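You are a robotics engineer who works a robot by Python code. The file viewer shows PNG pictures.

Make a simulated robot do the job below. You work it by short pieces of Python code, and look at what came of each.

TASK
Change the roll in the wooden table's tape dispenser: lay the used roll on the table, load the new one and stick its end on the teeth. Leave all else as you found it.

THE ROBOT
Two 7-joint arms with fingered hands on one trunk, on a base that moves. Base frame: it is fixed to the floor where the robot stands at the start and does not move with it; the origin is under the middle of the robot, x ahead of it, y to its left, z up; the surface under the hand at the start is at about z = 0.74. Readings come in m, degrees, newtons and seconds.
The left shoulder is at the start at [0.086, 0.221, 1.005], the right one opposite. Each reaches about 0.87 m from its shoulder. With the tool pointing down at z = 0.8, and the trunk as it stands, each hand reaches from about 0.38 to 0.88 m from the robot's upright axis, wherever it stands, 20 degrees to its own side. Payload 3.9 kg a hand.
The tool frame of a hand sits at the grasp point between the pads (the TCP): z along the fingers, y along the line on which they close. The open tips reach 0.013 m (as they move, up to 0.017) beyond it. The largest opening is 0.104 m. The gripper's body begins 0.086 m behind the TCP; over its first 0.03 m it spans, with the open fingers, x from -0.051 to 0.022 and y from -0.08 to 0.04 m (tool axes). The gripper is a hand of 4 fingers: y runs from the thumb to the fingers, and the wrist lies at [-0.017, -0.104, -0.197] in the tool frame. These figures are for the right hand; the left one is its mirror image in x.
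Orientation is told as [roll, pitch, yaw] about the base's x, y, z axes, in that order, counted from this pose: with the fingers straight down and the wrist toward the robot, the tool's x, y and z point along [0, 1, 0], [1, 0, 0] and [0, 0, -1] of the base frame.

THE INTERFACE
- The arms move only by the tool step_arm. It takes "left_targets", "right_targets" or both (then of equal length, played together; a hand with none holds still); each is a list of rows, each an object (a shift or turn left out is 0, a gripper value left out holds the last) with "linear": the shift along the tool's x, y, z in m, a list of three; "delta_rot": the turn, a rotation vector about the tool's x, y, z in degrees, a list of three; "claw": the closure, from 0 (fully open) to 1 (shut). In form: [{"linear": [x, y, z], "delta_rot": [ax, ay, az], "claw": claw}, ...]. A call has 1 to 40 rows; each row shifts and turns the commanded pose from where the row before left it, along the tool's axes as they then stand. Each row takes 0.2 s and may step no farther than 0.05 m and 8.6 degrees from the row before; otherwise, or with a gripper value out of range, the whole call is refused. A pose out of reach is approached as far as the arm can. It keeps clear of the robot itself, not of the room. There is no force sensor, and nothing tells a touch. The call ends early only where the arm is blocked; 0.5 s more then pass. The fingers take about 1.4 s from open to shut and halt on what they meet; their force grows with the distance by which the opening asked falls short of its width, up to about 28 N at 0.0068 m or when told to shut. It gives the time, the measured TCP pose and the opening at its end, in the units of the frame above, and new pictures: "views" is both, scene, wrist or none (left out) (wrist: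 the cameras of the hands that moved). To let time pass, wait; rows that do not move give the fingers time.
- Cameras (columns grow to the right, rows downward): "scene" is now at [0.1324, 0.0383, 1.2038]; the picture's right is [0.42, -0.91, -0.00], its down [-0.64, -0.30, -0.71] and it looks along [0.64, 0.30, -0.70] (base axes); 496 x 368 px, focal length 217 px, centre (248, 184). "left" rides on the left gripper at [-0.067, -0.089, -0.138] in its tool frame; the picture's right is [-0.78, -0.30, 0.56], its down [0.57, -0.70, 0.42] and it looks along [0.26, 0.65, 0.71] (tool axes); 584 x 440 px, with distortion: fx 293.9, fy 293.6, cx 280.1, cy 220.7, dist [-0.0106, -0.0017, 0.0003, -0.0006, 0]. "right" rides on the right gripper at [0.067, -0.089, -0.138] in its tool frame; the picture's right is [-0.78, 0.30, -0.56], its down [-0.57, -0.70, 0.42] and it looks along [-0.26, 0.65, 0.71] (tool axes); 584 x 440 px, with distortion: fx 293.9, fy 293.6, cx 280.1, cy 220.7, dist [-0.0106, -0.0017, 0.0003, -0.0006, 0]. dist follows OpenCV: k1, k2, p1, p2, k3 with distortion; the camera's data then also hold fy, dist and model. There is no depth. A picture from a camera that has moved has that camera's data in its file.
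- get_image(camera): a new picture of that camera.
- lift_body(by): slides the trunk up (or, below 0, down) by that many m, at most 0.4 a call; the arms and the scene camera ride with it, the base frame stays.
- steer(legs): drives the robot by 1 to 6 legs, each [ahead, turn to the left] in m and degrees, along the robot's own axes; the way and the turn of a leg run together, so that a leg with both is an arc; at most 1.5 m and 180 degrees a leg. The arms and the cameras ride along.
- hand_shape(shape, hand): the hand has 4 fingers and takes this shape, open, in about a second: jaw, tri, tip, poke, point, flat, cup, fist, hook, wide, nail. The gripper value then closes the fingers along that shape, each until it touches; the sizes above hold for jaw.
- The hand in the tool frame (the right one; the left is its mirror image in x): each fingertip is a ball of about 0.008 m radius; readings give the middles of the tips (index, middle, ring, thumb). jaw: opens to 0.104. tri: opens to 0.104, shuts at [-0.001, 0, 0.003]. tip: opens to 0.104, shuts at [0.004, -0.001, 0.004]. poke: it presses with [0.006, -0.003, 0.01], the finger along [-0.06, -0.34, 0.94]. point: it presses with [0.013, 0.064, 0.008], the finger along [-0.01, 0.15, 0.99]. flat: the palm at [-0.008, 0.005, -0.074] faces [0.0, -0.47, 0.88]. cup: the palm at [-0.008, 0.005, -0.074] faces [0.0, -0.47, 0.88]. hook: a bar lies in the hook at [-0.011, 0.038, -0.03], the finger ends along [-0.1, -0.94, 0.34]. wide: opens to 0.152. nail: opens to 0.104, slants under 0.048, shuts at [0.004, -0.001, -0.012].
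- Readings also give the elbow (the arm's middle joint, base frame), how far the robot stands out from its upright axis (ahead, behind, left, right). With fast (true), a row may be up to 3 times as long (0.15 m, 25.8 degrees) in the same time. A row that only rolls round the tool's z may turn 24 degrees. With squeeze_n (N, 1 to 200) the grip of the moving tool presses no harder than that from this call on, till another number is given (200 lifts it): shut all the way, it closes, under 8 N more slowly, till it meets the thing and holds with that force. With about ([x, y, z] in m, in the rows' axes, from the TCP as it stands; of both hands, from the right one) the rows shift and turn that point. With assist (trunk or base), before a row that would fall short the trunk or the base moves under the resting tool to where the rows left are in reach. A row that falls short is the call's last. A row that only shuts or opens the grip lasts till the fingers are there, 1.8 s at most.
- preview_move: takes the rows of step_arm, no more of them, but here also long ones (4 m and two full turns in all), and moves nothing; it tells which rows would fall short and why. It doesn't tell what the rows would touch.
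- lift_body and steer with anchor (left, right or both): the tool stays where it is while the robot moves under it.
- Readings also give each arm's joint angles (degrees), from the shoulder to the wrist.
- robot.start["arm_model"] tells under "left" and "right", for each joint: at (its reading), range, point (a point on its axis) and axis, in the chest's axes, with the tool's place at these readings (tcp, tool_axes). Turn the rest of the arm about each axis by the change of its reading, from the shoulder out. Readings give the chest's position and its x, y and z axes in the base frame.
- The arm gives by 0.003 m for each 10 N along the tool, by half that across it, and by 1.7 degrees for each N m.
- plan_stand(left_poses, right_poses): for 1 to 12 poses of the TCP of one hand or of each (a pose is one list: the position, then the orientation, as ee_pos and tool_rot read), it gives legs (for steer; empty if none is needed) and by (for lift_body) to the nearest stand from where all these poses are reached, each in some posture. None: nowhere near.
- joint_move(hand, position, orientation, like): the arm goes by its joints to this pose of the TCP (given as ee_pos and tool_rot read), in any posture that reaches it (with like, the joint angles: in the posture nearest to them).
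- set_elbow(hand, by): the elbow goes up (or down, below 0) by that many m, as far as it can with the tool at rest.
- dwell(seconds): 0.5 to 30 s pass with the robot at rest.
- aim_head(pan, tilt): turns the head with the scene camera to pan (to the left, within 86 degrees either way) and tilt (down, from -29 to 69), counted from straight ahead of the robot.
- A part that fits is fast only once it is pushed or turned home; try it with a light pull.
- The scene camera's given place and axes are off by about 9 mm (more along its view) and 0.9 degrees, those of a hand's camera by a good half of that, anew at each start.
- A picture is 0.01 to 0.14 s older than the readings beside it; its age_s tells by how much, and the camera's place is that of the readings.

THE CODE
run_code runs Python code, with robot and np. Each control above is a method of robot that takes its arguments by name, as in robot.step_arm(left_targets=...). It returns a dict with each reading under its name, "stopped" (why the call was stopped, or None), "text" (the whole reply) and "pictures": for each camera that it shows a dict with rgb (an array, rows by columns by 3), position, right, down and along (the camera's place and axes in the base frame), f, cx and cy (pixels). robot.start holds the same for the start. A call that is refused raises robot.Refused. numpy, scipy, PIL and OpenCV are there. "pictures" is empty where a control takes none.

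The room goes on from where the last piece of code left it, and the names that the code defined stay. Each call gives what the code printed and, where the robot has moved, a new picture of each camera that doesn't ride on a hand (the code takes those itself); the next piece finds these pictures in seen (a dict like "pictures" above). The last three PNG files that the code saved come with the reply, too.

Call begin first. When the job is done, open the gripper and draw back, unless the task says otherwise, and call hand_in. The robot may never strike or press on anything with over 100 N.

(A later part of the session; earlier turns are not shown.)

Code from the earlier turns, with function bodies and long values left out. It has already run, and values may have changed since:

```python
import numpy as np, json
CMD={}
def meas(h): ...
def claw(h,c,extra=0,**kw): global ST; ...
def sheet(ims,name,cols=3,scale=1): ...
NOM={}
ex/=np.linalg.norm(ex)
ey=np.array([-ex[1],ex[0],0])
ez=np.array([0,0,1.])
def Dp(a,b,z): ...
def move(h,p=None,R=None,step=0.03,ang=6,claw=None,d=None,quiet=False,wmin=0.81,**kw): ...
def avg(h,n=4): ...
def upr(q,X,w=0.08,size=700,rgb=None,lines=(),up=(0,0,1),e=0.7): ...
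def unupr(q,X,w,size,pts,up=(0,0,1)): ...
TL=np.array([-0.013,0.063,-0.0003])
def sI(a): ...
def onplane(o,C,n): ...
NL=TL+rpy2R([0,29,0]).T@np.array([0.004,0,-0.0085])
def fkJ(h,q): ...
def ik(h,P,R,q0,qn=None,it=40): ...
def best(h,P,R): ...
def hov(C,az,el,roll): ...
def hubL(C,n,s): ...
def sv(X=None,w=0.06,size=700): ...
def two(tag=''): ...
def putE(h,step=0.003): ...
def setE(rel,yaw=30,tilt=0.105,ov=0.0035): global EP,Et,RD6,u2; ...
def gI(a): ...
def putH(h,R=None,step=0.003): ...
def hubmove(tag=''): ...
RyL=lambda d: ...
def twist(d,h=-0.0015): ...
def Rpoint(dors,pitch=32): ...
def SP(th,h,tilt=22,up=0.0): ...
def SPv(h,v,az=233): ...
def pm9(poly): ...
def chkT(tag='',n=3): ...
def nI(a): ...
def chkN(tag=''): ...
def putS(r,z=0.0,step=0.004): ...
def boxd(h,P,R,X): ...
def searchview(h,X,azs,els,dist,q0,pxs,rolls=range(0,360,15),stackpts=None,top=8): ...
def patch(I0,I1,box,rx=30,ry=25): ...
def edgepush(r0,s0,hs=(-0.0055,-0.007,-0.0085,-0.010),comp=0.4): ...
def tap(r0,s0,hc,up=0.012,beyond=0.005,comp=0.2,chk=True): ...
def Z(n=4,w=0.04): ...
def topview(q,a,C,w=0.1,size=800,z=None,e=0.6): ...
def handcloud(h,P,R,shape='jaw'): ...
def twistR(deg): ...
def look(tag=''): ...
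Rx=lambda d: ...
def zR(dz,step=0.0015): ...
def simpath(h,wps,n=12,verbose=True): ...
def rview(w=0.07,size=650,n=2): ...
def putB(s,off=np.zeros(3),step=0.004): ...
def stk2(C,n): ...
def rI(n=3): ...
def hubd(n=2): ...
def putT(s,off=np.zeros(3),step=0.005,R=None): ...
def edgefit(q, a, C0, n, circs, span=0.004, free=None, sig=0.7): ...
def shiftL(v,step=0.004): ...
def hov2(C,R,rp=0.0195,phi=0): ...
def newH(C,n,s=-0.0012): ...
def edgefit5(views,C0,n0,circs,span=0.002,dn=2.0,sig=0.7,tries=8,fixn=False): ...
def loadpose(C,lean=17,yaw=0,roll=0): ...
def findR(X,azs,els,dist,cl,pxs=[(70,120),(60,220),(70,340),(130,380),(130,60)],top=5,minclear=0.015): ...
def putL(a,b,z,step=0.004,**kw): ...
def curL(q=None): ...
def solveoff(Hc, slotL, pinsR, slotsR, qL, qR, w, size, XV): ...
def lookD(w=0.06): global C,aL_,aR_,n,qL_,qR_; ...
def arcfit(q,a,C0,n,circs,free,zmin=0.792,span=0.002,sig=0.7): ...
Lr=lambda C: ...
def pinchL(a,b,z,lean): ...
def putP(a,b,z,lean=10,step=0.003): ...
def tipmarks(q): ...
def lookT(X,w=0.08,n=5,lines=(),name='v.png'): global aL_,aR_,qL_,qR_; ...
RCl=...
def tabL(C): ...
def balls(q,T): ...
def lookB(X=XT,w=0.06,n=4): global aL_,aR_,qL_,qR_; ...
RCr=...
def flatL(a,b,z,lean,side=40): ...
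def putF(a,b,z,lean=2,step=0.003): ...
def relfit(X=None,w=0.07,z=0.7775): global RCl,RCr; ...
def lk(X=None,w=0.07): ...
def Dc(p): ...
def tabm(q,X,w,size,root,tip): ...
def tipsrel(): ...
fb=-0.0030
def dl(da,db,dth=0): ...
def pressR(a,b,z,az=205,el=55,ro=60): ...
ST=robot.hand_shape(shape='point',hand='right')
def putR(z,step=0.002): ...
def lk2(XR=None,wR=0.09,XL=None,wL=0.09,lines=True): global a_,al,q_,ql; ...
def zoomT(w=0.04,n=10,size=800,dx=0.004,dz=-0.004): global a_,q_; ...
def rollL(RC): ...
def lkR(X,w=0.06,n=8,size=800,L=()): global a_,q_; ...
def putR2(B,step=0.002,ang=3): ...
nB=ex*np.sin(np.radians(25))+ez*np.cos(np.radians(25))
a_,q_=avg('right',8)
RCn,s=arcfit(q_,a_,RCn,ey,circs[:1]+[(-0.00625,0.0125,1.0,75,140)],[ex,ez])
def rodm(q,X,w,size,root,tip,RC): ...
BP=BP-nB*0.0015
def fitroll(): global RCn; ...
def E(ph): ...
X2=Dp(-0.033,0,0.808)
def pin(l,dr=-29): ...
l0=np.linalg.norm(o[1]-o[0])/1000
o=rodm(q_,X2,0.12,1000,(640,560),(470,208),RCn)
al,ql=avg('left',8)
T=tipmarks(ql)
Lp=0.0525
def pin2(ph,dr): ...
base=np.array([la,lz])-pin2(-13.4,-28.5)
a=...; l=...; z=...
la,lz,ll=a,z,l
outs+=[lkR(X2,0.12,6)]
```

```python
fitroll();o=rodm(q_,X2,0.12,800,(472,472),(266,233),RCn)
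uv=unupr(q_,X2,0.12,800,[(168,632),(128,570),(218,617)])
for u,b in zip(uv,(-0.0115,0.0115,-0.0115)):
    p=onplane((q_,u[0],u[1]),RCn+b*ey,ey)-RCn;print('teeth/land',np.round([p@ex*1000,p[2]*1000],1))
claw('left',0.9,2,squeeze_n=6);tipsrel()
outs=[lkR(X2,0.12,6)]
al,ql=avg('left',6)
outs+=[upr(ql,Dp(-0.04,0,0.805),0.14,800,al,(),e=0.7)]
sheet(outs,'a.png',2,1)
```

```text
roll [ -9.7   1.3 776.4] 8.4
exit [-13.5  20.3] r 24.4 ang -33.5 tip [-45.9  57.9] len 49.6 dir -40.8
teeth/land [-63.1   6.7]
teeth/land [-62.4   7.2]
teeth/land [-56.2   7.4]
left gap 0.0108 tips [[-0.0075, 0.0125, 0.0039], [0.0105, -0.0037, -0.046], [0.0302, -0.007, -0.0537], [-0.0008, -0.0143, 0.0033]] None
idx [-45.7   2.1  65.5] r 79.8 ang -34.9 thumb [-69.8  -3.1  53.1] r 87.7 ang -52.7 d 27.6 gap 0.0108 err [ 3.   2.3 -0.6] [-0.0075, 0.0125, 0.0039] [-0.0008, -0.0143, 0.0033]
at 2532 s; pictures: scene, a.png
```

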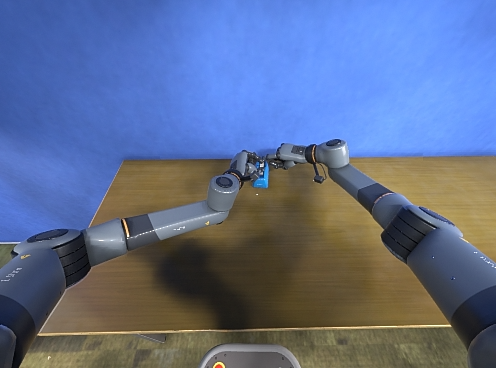

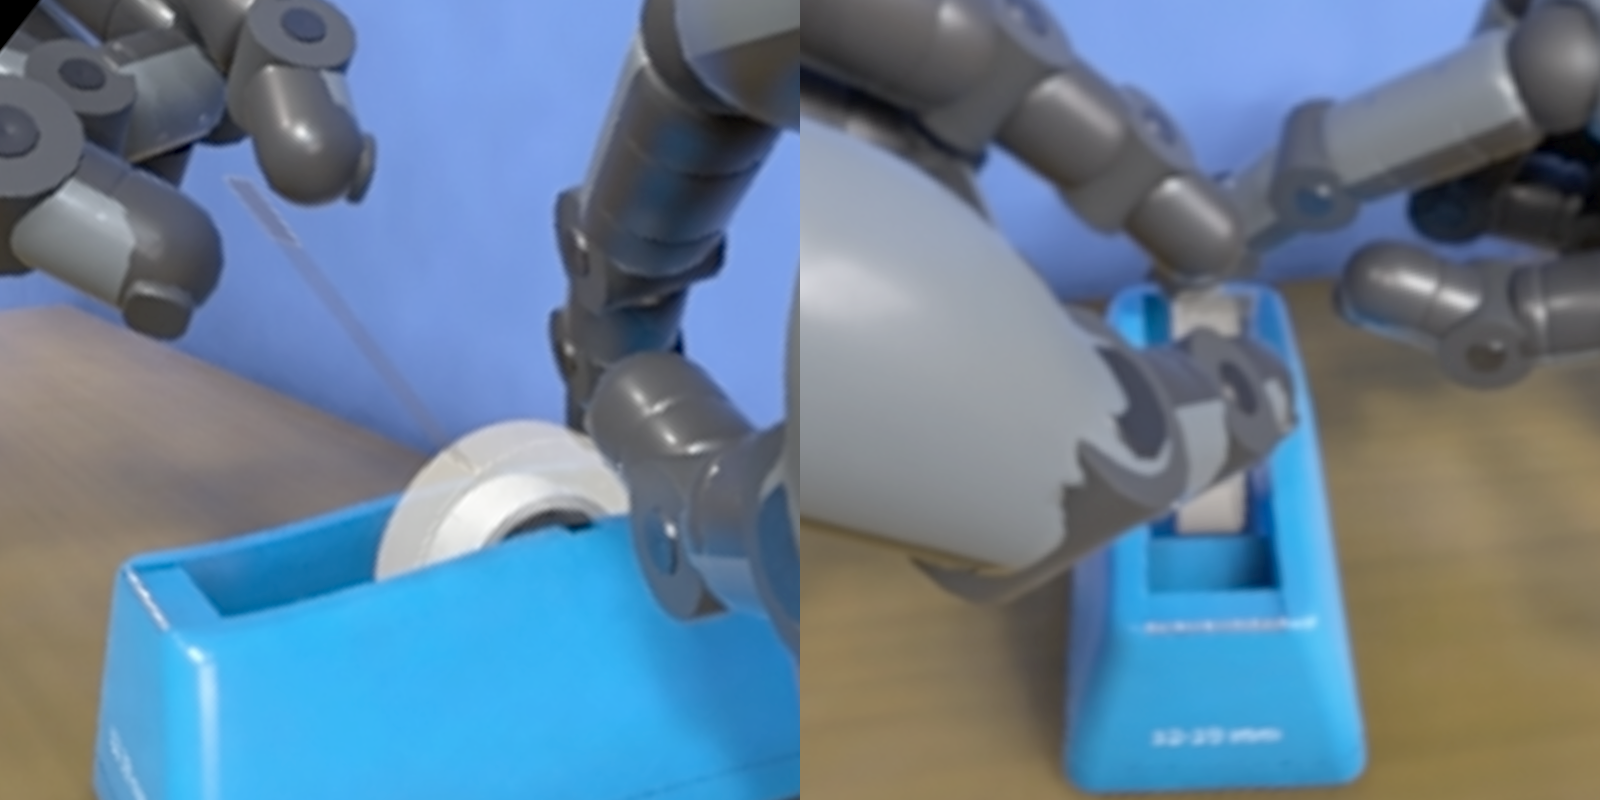

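```python
o=rodm(q_,X2,0.12,800,(472,472),(243,178),RCn)
P,R=CMD['left']
move('left',P-R[:,2]*0.025,R,step=0.004,quiet=True)
move('left',P-R[:,2]*0.06,R,step=0.01,quiet=True)
def pressL(Bc,az=135,el=55,ro=20):
    # mirror of the right pose
    P,R=pressR(0,0,0,360-az,el,ro);M=np.diag([1,-1,1]);Rm=M@R@np.diag([-1,1,1])
    return np.array(Bc)-Rm@TL,Rm
B0=RCn+ex*(-0.040)+ez*0.066;B1=RCn+ex*(-0.060)+ez*0.014
for az,el,ro in [(135,55,20),(150,55,30),(140,65,20),(160,60,40),(150,65,10),(170,65,20)]:
    print(az,el,ro);simpath('left',[pressL(B0+ey*0.04,az,el,ro),pressL(B0,az,el,ro),pressL(B1,az,el,ro)])
    P,R=pressL(B1,az,el,ro);print(' nail',((R@(NL-TL))*1000).round(1),'thumb',((R@(np.array([-0.018,0.03,-0.026])-TL))*1000).round(1),'cam',(P+R@NOM['left'][0]-B1).round(3))
sheet([lkR(X2,0.12,6)],'a.png',1,1)
```

```text
exit [-13.5  20.3] r 24.4 ang -33.5 tip [-48.8  65.2] len 57.1 dir -38.3
135 55 20
[0.804 0.063 0.819] [ 12. -24. -67.] q [ 43.  42. -53.  66. -58.  30.  97.] e 0.000 jump 7 wrist 0.940 elbow 0.995 low 0.773
[0.801 0.023 0.819] [ 12. -24. -67.] q [ 45.  39. -55.  66. -62.  27. 102.] e 0.000 jump 0 wrist 0.955 elbow 1.002 low 0.773
[0.782 0.024 0.767] [ 12. -24. -67.] q [ 40.  36. -55.  65. -58.  25.  94.] e 0.000 jump 1 wrist 0.903 elbow 0.975 low 0.721
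 nail [ 4.6 -8.  -1.8] thumb [-25.1  32.8   8.5] cam [-0.149  0.142  0.05 ]
150 55 30
[0.798 0.063 0.823] [ 17. -22. -62.] q [ 54.  52. -74.  77. -52.  10. 106.] e 0.000 jump 5 wrist 0.947 elbow 1.013 low 0.778
[0.796 0.023 0.823] [ 17. -22. -62.] q [ 60.  49. -81.  76. -57.   7. 116.] e 0.000 jump 1 wrist 0.964 elbow 1.059 low 0.778
[0.776 0.024 0.771] [ 17. -22. -62.] q [ 50.  45. -76.  75. -56.   5. 106.] e 0.000 jump 1 wrist 0.912 elbow 1.027 low 0.726
 nail [ 5.7 -7.2 -2.1] thumb [-29.3  28.8   9.3] cam [-0.168  0.119  0.051]
140 65 20
[0.796 0.064 0.828] [  8. -15. -61.] q [ 68.  52. -90.  74. -37.  17. 108.] e 0.000 jump 6 wrist 0.950 elbow 1.015 low 0.792
[0.794 0.024 0.828] [  8. -15. -61.] q [ 71.  48. -93.  73. -40.  15. 115.] e 0.000 jump 1 wrist 0.992 elbow 1.109 low 0.793
[0.774 0.025 0.776] [  8. -15. -61.] q [ 64.  46. -92.  73. -39.  11. 108.] e 0.000 jump 1 wrist 0.940 elbow 1.078 low 0.741
 nail [ 5.  -7.3 -3.3] thumb [-26.2  29.1  15.4] cam [-0.152  0.121  0.085]
160 60 40
[0.796 0.065 0.83 ] [ 19. -14. -61.] q [  76.   55. -105.   85.  -20.   -1.   92.] e 0.000 jump 5 wrist 0.951 elbow 1.015 low 0.793
[0.794 0.025 0.83 ] [ 19. -14. -61.] q [  81.   49. -109.   85.  -17.   -5.   94.] e 0.000 jump 0 wrist 0.991 elbow 1.145 low 0.793
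[0.774 0.026 0.778] [ 19. -14. -61.] q [  71.   48. -104.   83.  -24.   -7.   93.] e 0.000 jump 1 wrist 0.939 elbow 1.106 low 0.741
 nail [ 5.7 -6.7 -3.1] thumb [-29.6  26.6  13.8] cam [-0.168  0.107  0.072]
150 65 10
[0.777 0.054 0.826] [  4. -16. -40.] q [ 71.  56. -99.  96.  11. -17.  79.] e 0.000 jump 6 wrist 0.952 elbow 1.014 low 0.791
[0.775 0.014 0.826] [  4. -16. -40.] q [ 73.  51. -99.  95.  12. -21.  79.] e 0.000 jump 0 wrist 0.987 elbow 1.121 low 0.791
[0.755 0.015 0.774] [  4. -16. -40.] q [ 64.  48. -97.  91.   0. -21.  85.] e 0.000 jump 1 wrist 0.935 elbow 1.081 low 0.739
 nail [ 7.  -5.4 -3.2] thumb [-33.8  20.   15.2] cam [-0.18   0.07   0.087]
170 65 20
[0.769 0.047 0.828] [  8. -15. -31.] q [ 62.  52. -87. 102.  13. -39.  72.] e 0.000 jump 6 wrist 0.954 elbow 1.014 low 0.793
[0.767 0.007 0.828] [  8. -15. -31.] q [ 64.  46. -87.  99.  14. -43.  73.] e 0.000 jump 1 wrist 0.992 elbow 1.079 low 0.793
[0.747 0.008 0.776] [  8. -15. -31.] q [ 58.  44. -89.  97.   4. -42.  78.] e 0.000 jump 1 wrist 0.940 elbow 1.051 low 0.741
 nail [ 7.9 -3.8 -3.3] thumb [-37.3  12.1  15.4] cam [-0.192  0.029  0.085]
at 2535 s; pictures: scene, a.png
```

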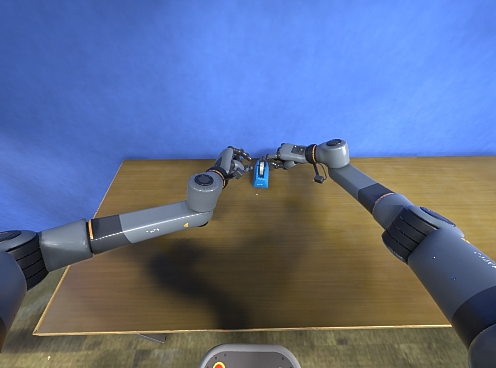

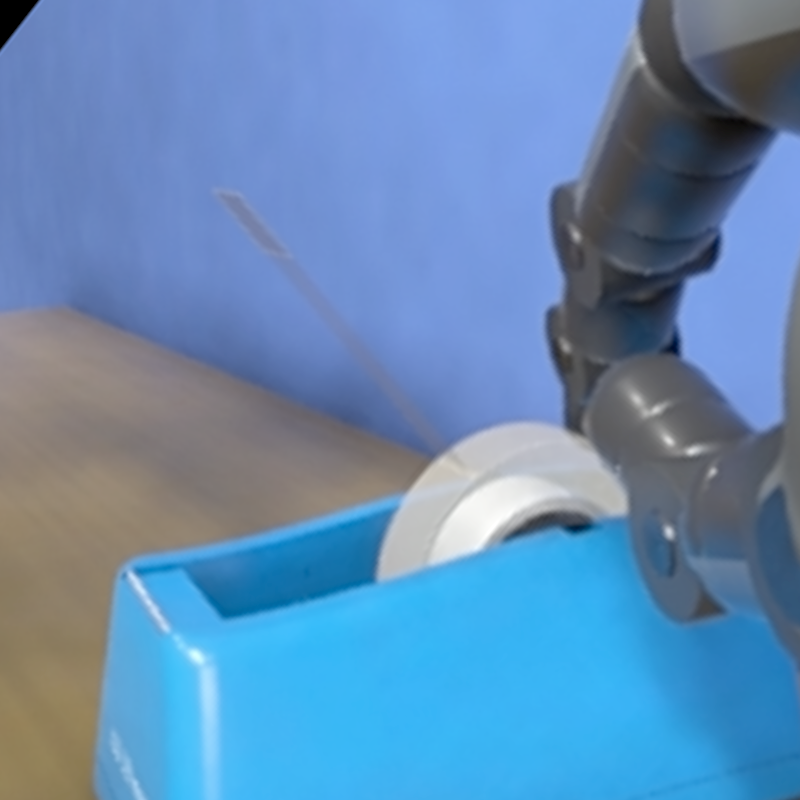

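```python
RCL=RCl+(RCn-RCr);print(Dc(RCL))
EX=np.array([-0.0135,0.0203])
def ballpos(dr,off,rad=0.051,b=-0.0015):
    t=np.radians(dr);u=np.array([-np.sin(t),np.cos(t)]);n=np.array([np.cos(t),np.sin(t)])
    p=EX+rad*u+off*n
    return RCL+ex*p[0]+ez*p[1]+ey*b
def putL(Bc,step=0.003,ang=4):
    P,R=pressL(Bc);move('left',P,R,step=step,ang=ang,quiet=True)
    Pm,Rm=meas('left');Bm=Pm+Rm@np.array(ST['left_fingertips'][0]);d=Bm-RCL
    print('L err',((Pm-P)*1000).round(1),'ball',np.round([d@ex*1000,d@ey*1000,d[2]*1000],1),ST['left_fingertips'][0],ST['stopped'])
Bh=ballpos(41,0.013)
Ph,Rh=pressL(Bh+ey*0.05+ez*0.02)
print(CMD['left'][0],Ph)
move('left',d=[-0.005,0.03,0.01],step=0.01,quiet=True)
move('left',Ph,Rh,step=0.01,ang=5)
ST=robot.hand_shape(shape='point',hand='left');print(ST['left_fingertips'],ST['stopped'])
putL(Bh+ey*0.02+ez*0.005,0.006)
sheet([lkR(X2,0.12,5)],'a.png',1,1)
```

```text
[-0.0108 -0.0007  0.7761]
[0.7756 0.0056 0.873 ] [0.806  0.0695 0.8397]
left pos [0.8074 0.0712 0.8377] rpy [ 12.2 -23.9 -66.5] gap 0.0109 err mm [ 1.4  1.7 -2. ] deg 0.63 q [45.6, 46.0, -55.7, 68.9, -55.5, 29.3, 99.4] elbow [0.4168, 0.3856, 1.0253] chest z 1.1465 
[[-0.0129, 0.068, -0.0013], [0.0105, -0.0082, -0.05], [0.0301, -0.0117, -0.0546], [-0.0191, 0.032, -0.0261]] None
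L err [0.6 1.  1.1] ball [-36.7  20.6  71.8] [-0.0131, 0.0614, 0.0002] None
at 2544 s; pictures: scene, a.png
```

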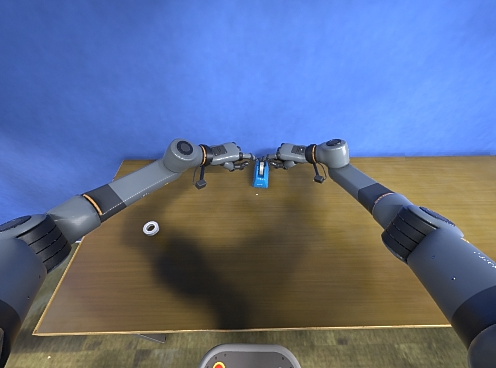

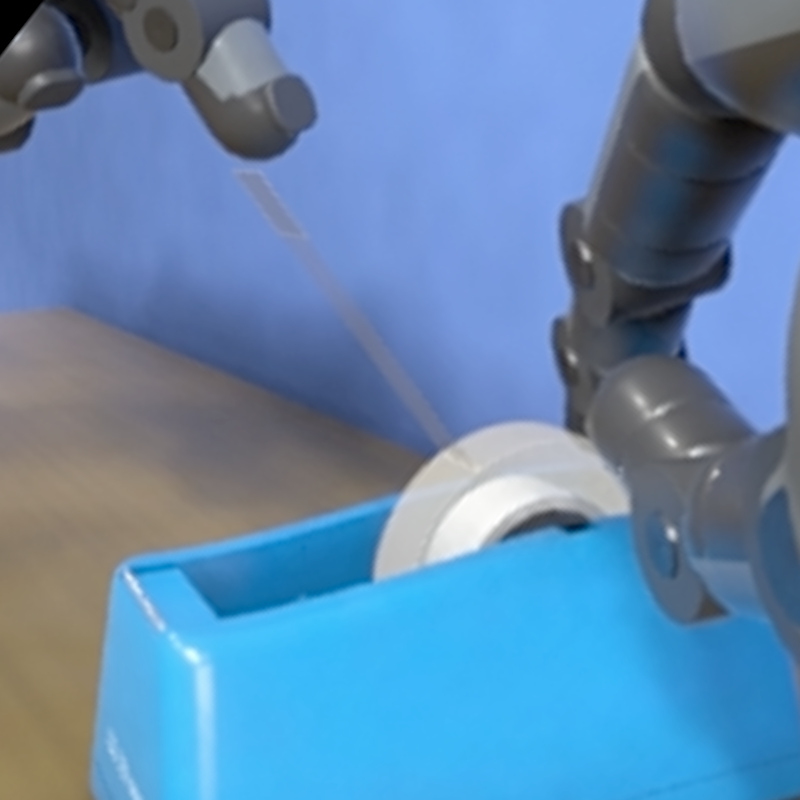

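```python
o=rodm(q_,X2,0.12,800,(474,470),(257,172),RCn)
TL=np.array([-0.013,0.062,0.0002])
putL(ballpos(36,0.012)+ey*0.012,0.004)
putL(ballpos(36,0.012),0.003)
outs=[lkR(X2,0.12,4)]
for dr in (42,48,54):
    putL(ballpos(dr,0.007),0.002)
outs+=[lkR(X2,0.12,4)]
sheet(outs,'a.png',2,1)
```

```text
exit [-13.1  20.6] r 24.4 ang -32.5 tip [-46.9  65.8] len 56.5 dir -36.8
L err [ 0.2  2.5 -0.5] ball [-33.5  13.4  67.5] [-0.0131, 0.0614, 0.0002] None
L err [ 1.6  2.1 -1.6] ball [-32.    1.2  66.6] [-0.0131, 0.0614, 0.0002] None
L err [0.5 1.9 0.3] ball [-41.8   0.9  62.7] [-0.0131, 0.0614, 0.0002] None
L err [ 1.   3.5 -1.7] ball [-45.6   2.6  57.5] [-0.0131, 0.0614, 0.0002] None
L err [ 1.8  4.5 -0.1] ball [-48.9   3.6  55.4] [-0.0131, 0.0614, 0.0002] None
at 2549 s; pictures: scene, a.png
```

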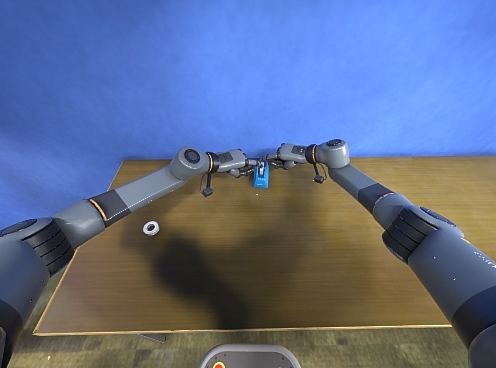

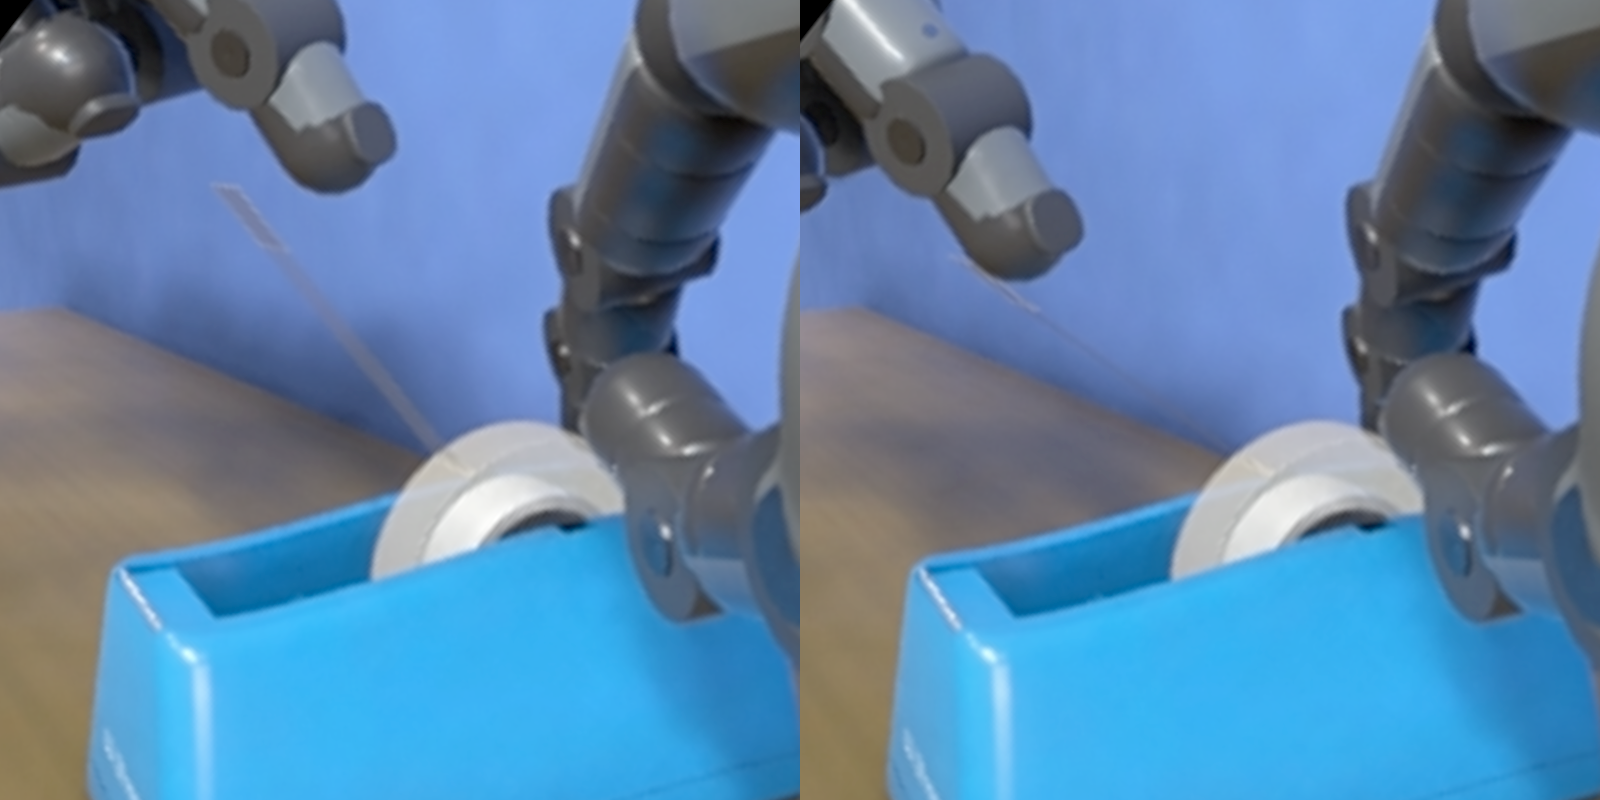

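```python
bb=-0.004
for dr in (60,66,72,78,84,90):
    putL(ballpos(dr,0.007,b=bb),0.002)
X3=Dp(-0.055,0,0.795)
outs=[lkR(X3,0.08,6)]
al,ql=avg('left',6)
outs+=[upr(ql,X3,0.08,800,al,(),e=0.7)]
sheet(outs,'a.png',2,1)
```

```text
L err [ 2.2  1.  -0.3] ball [-51.9  -2.4  51.1] [-0.0131, 0.0614, 0.0002] None
L err [ 2.8  3.7 -0.3] ball [-54.4   0.3  46.7] [-0.0131, 0.0614, 0.0002] None
L err [2.4 2.6 0.3] ball [-57.5  -0.8  42.6] [-0.0131, 0.0614, 0.0002] None
L err [ 1.6  3.5 -0.5] ball [-60.3   0.1  36.8] [-0.0131, 0.0614, 0.0002] None
L err [2.1 3.1 1.2] ball [-61.4  -0.3  33.4] [-0.0131, 0.0614, 0.0002] None
L err [2.2 3.7 0.5] ball [-62.2   0.2  27.3] [-0.0131, 0.0614, 0.0002] None
at 2555 s; pictures: scene, a.png
```

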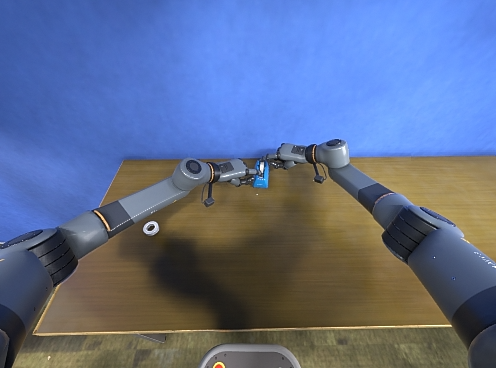

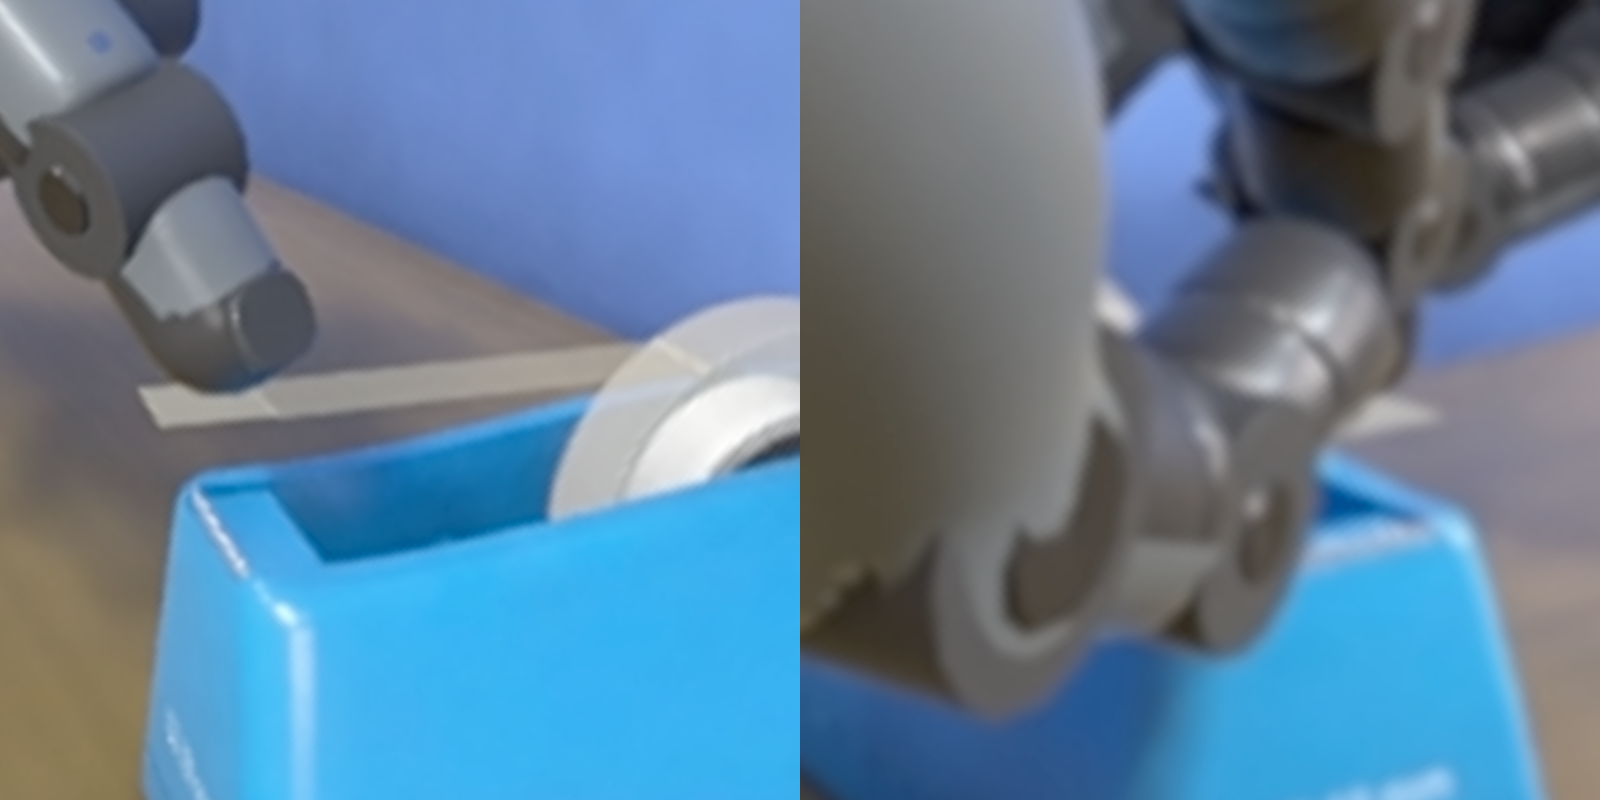

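```python
outs=[]
for dr,rad in ((95,0.0505),(99,0.050),(102,0.0495),(104,0.049)):
    putL(ballpos(dr,0.007,rad,b=bb-0.0005),0.0012)
    if dr in (99,104): outs+=[lkR(Dp(-0.062,0,0.79),0.06,6)]
sheet(outs,'a.png',2,1)
```

```text
L err [2.1 2.7 0.2] ball [-62.3  -1.2  22.6] [-0.0131, 0.0614, 0.0002] None
L err [1.2 3.2 1.1] ball [-62.8  -0.8  20.1] [-0.0131, 0.0614, 0.0002] None
L err [1.5 3.5 0.1] ball [-61.8  -0.4  16.5] [-0.0131, 0.0614, 0.0002] None
L err [ 1.5  1.4 -0.1] ball [-61.2  -2.6  14.7] [-0.0131, 0.0614, 0.0002] None
at 2560 s; pictures: scene, a.png
```

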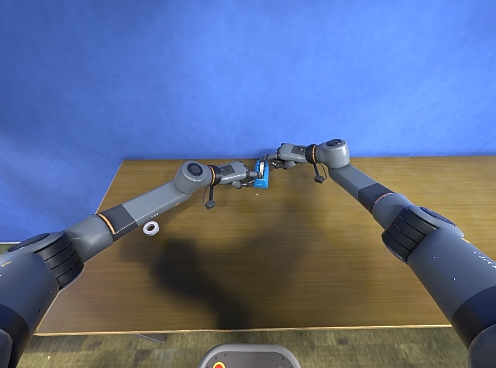

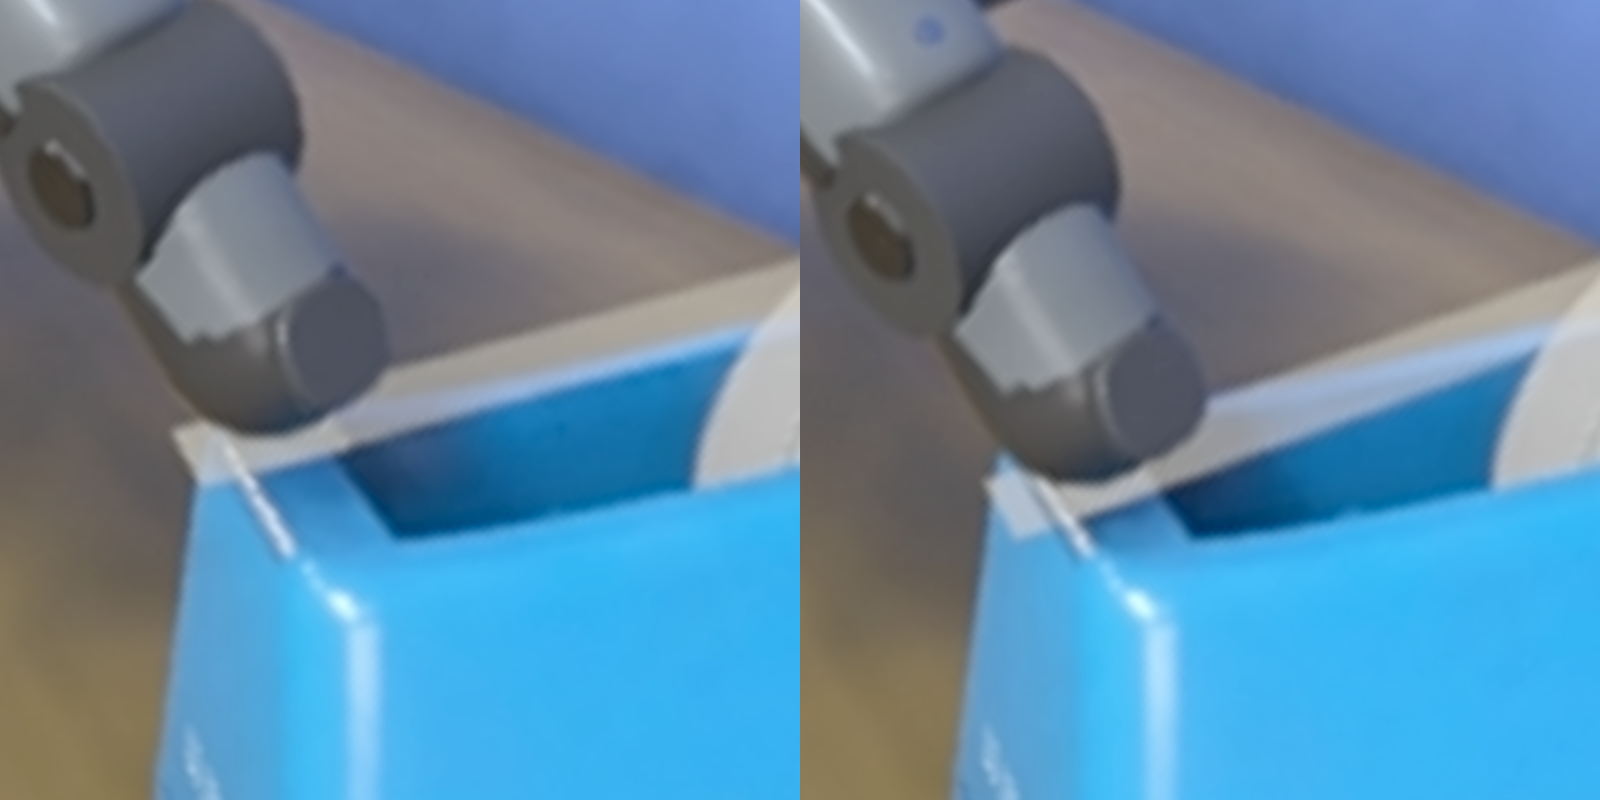

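```python
outs=[]
BL=ballpos(104,0.007,0.049,b=bb-0.0005)
for dz in (0.0012,0.0024):
    putL(BL-ez*dz,0.0008);outs+=[lkR(Dp(-0.066,0,0.787),0.04,8)]
sheet(outs,'a.png',2,1)
```

```text
L err [0.7 2.1 1.8] ball [-61.2  -2.5  16. ] [-0.0126, 0.0625, 0.0001] None
L err [0.5 1.6 2.9] ball [-61.9  -2.7  16.2] [-0.0128, 0.0621, -0.0004] None
at 2562 s; pictures: scene, a.png
```

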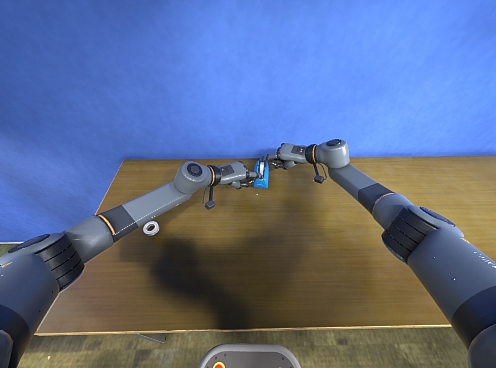

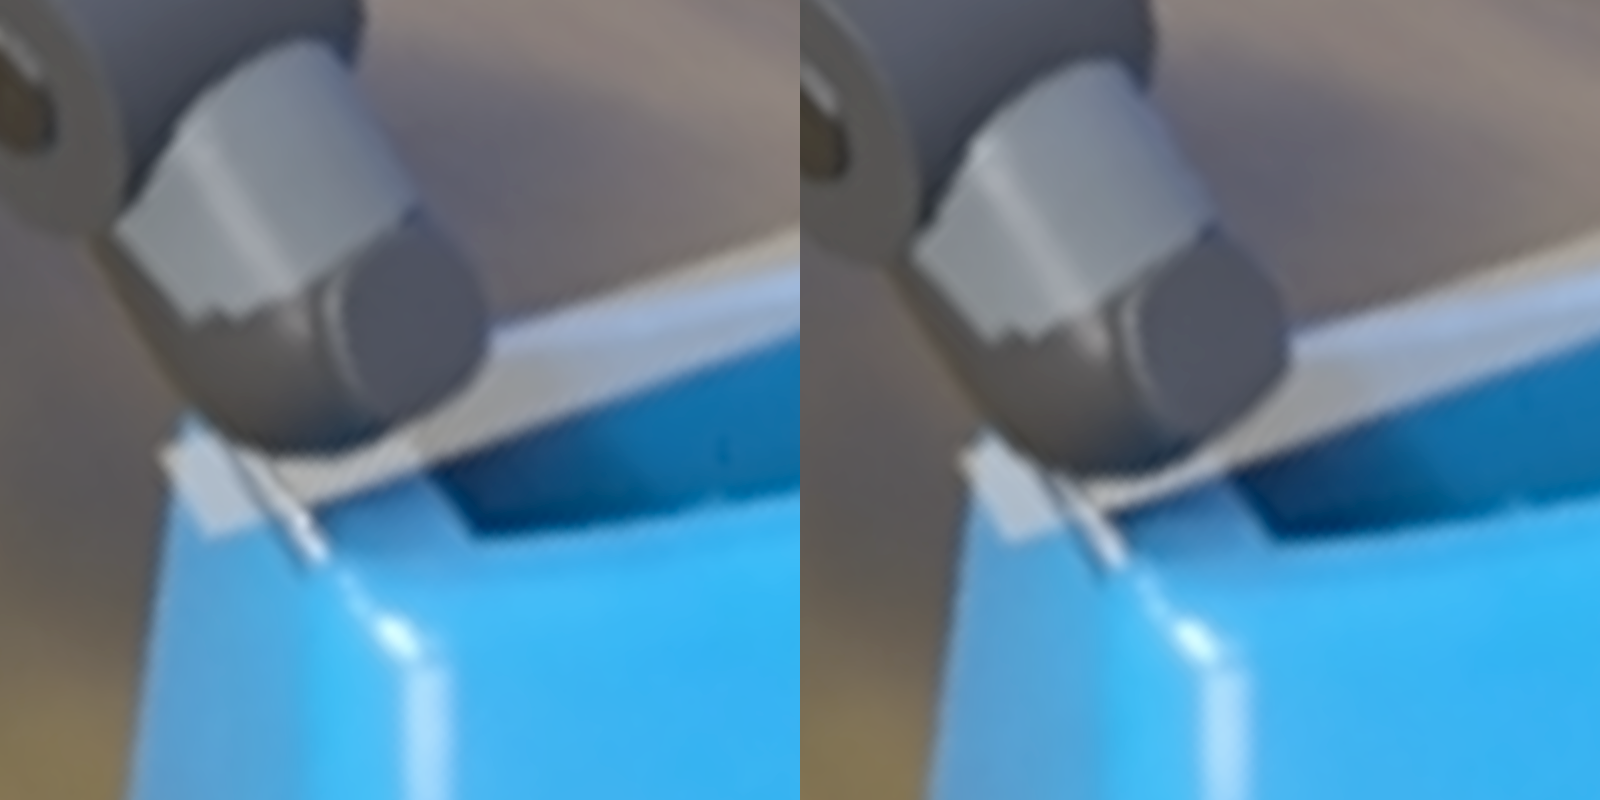

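```python
ST=robot.dwell(seconds=1.5)
putL(BL+ez*0.002,0.001);putL(BL+ez*0.008,0.002);putL(BL+ez*0.02+ey*0.01,0.004)
outs=[lkR(Dp(-0.066,0,0.787),0.04,8),lkR(Dp(-0.04,0,0.79),0.10,6)]
sheet(outs,'a.png',2,1)
```

```text
L err [1.5 2.4 0.6] ball [-60.7  -3.   17.5] [-0.0132, 0.0629, 0.0004] None
L err [1.2 3.1 1.6] ball [-61.   -2.3  24.5] [-0.0132, 0.0629, 0.0004] None
L err [2.1 1.7 1.5] ball [-60.    6.3  36.3] [-0.0132, 0.0629, 0.0004] None
at 2567 s; pictures: scene, a.png
```

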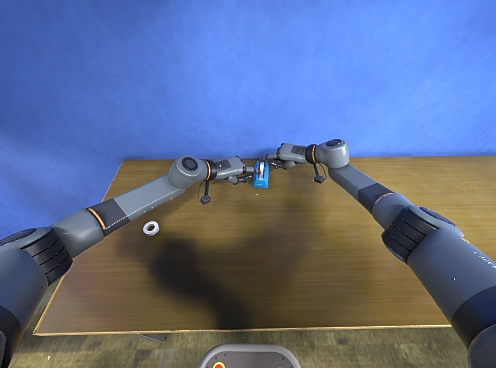

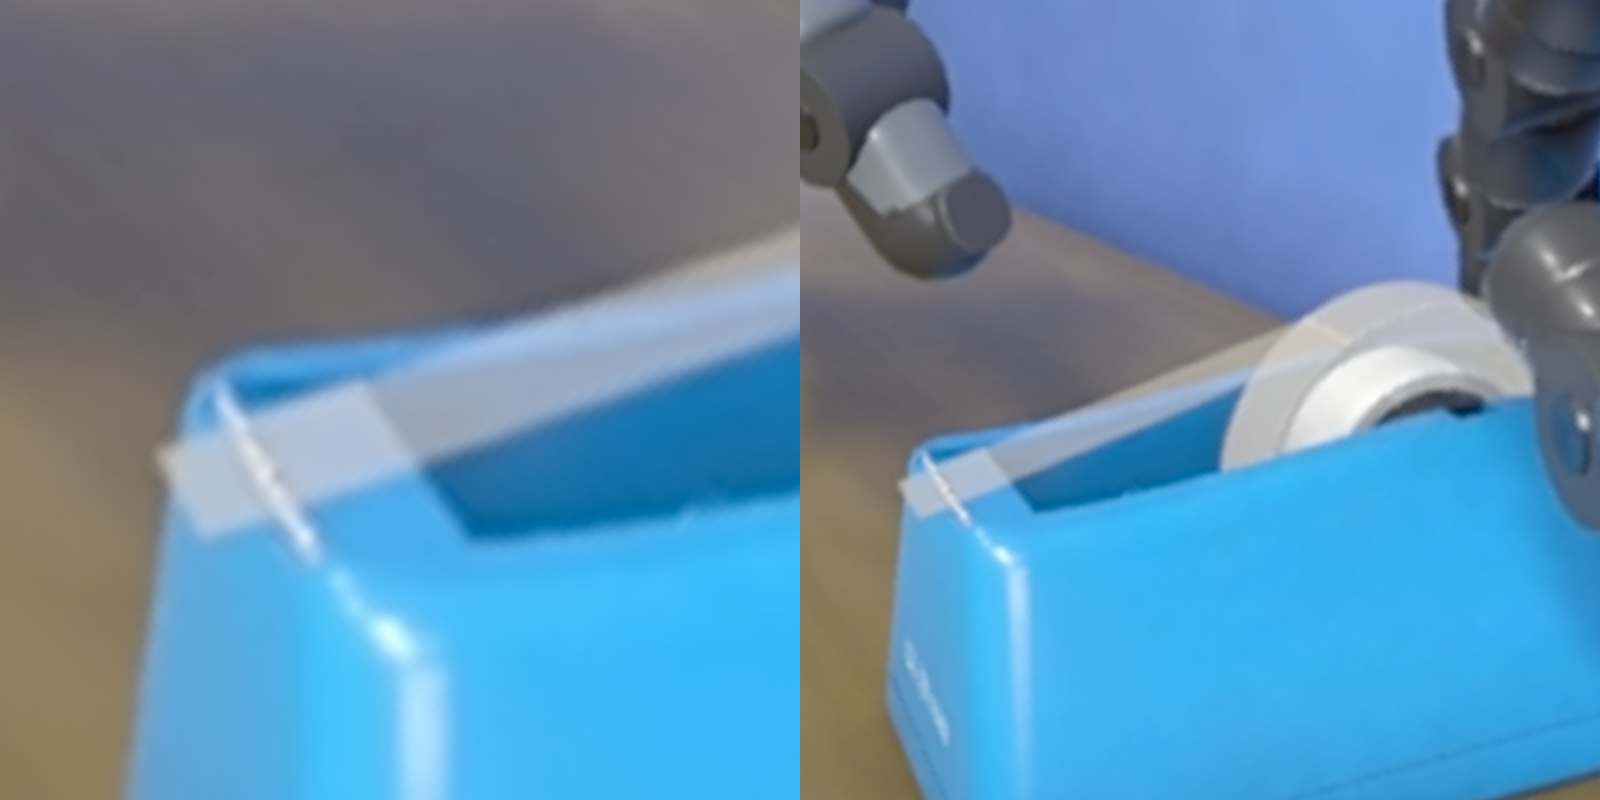

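```python
outs=[]
putR2(BP+nB*0.003,0.001);outs+=[lkR(Dp(-0.04,0,0.79),0.10,6)]
putR2(BP+nB*0.009,0.0015);outs+=[lkR(Dp(-0.04,0,0.79),0.10,6)]
outs+=[lkR(Dp(-0.066,0,0.787),0.04,8)]
al,ql=avg('left',6)
outs+=[upr(ql,Dp(-0.06,0,0.787),0.08,800,al,(),e=0.7)]
sheet(outs,'a.png',2,0.85)
```

```text
R err [-0.4 -1.3  0.9] [0.0132, 0.0612, 0.0013] None
R err [-0.8 -0.5  1.1] [0.0132, 0.0634, -0.0006] None
at 2569 s; pictures: scene, a.png
```

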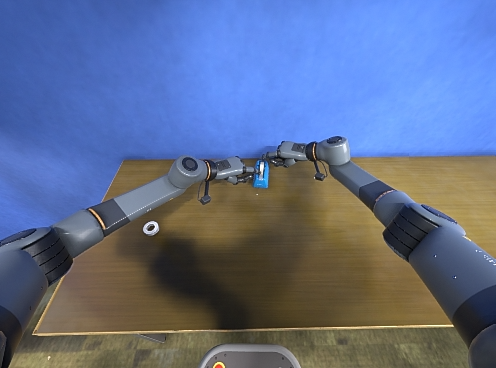

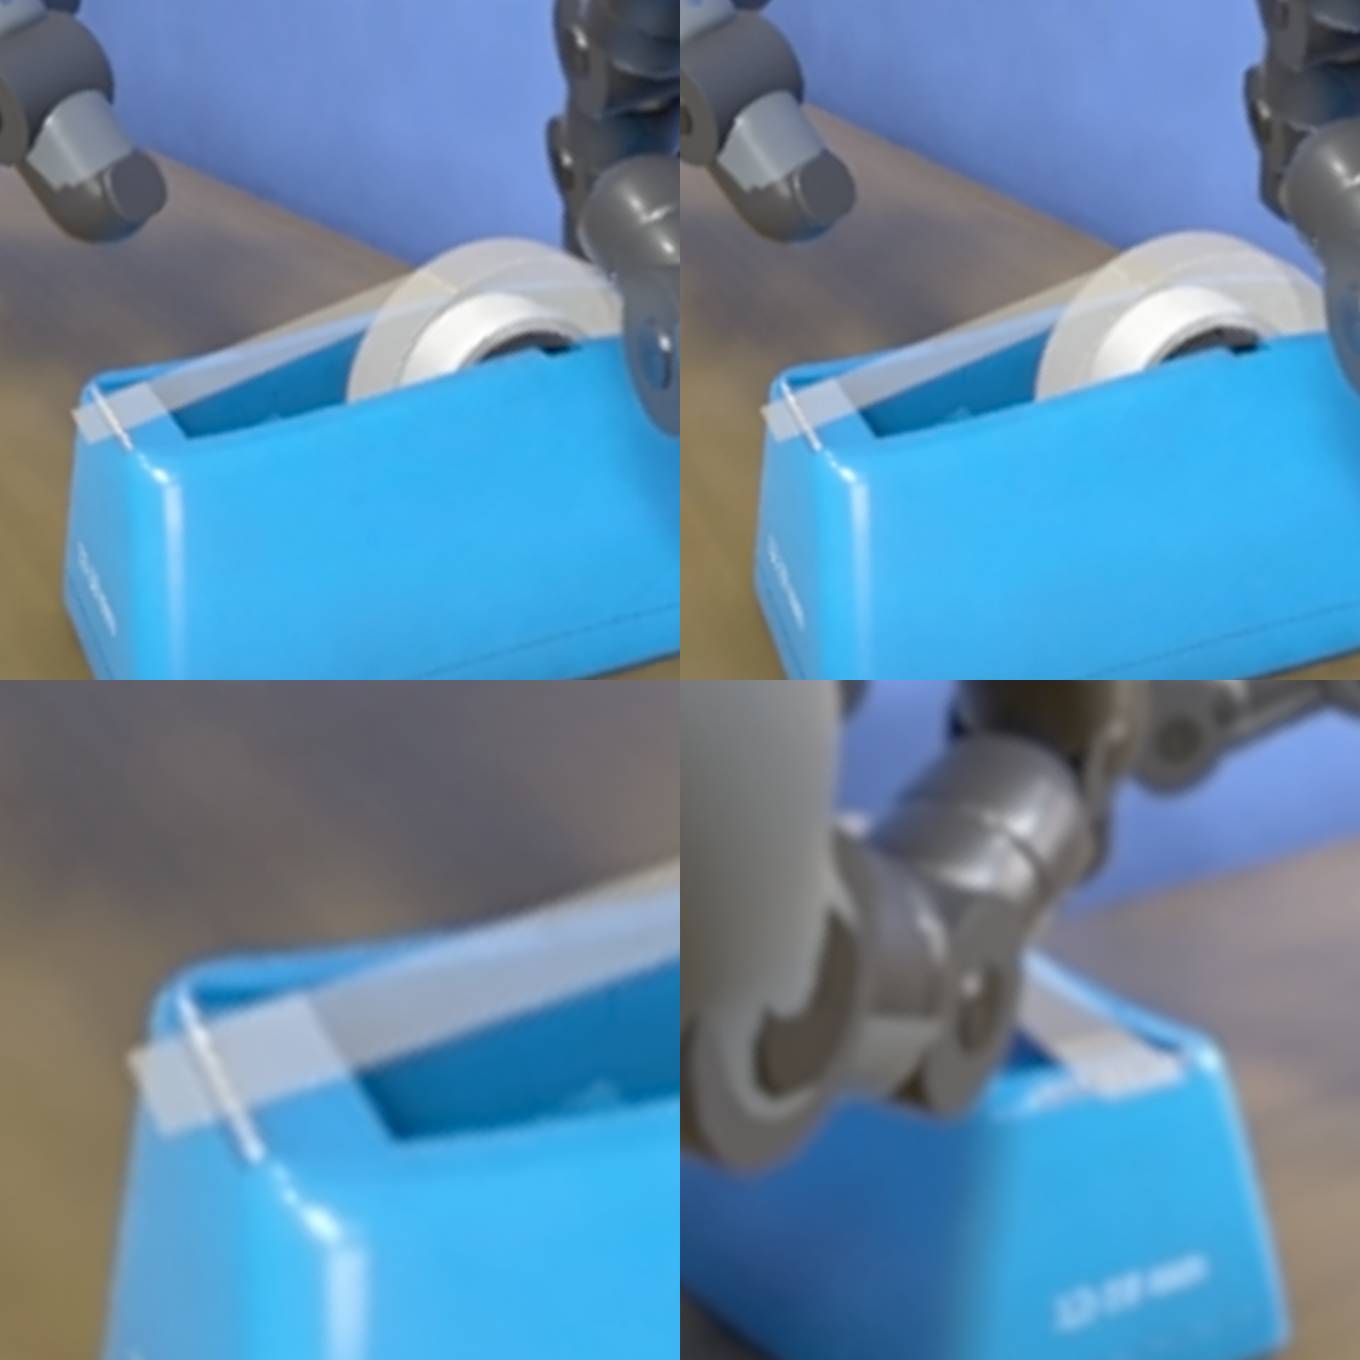

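```python
tB=-ex*np.cos(np.radians(25))+ez*np.sin(np.radians(25))
outs=[]
XT2=Dp(-0.045,0,0.79)
for d in (0.0042,0.0032):
    putR2(BP+nB*0.007-tB*0.0015,0.002)
    putR2(BP+nB*d-tB*0.0015,0.001)
    putR2(BP+nB*d+tB*0.002,0.0007)
    outs+=[lkR(XT2,0.085,6)]
sheet(outs,'a.png',2,1)
```

```text
R err [-1.8 -0.9  0.8] [0.0132, 0.0634, -0.0006] None
R err [-0.7  0.1 -0.5] [0.0132, 0.0634, -0.0006] None
R err [-0.9 -1.5 -0.1] [0.0132, 0.0634, -0.0006] None
R err [-1.1 -0.9  0.3] [0.0132, 0.0634, -0.0006] None
R err [ 0.8 -1.1  1.3] [0.0132, 0.0634, -0.0006] None
R err [-0.6 -0.1  0.8] [0.0132, 0.0634, -0.0006] None
at 2575 s; pictures: scene, a.png
```

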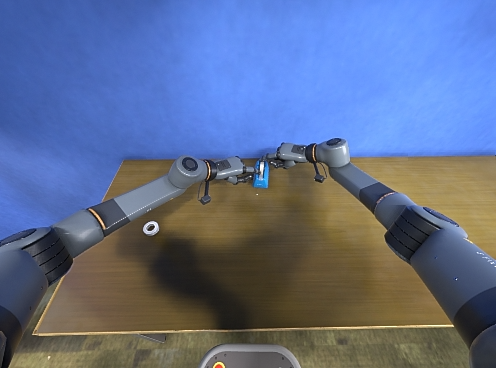

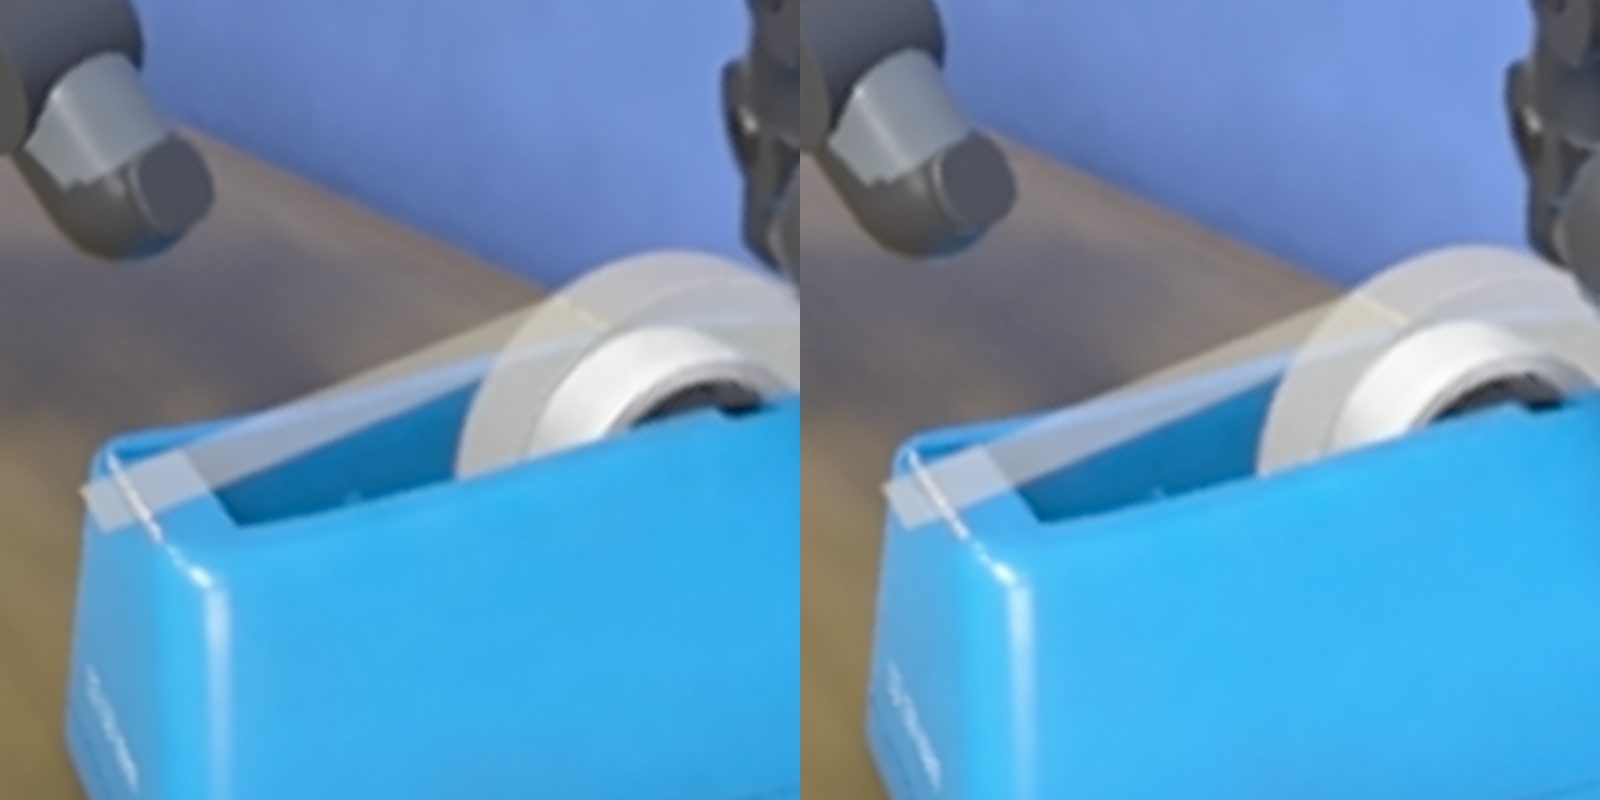

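```python
outs=[]
putR2(BP+nB*0.007-tB*0.0015,0.002)
putR2(BP+nB*0.0015-tB*0.0015,0.001)
outs+=[lkR(XT2,0.085,6)]
putR2(BP+nB*0.0015+tB*0.0015,0.0007)
outs+=[lkR(XT2,0.085,6)]
sheet(outs,'a.png',2,1)
```

```text
R err [-1.5 -0.1  1.5] [0.0132, 0.0634, -0.0006] None
R err [-1.5  0.2  2. ] [0.0132, 0.0634, -0.0006] None
R err [-1.5  0.1  0.2] [0.0132, 0.0634, -0.0006] None
at 2579 s; pictures: scene, a.png
```

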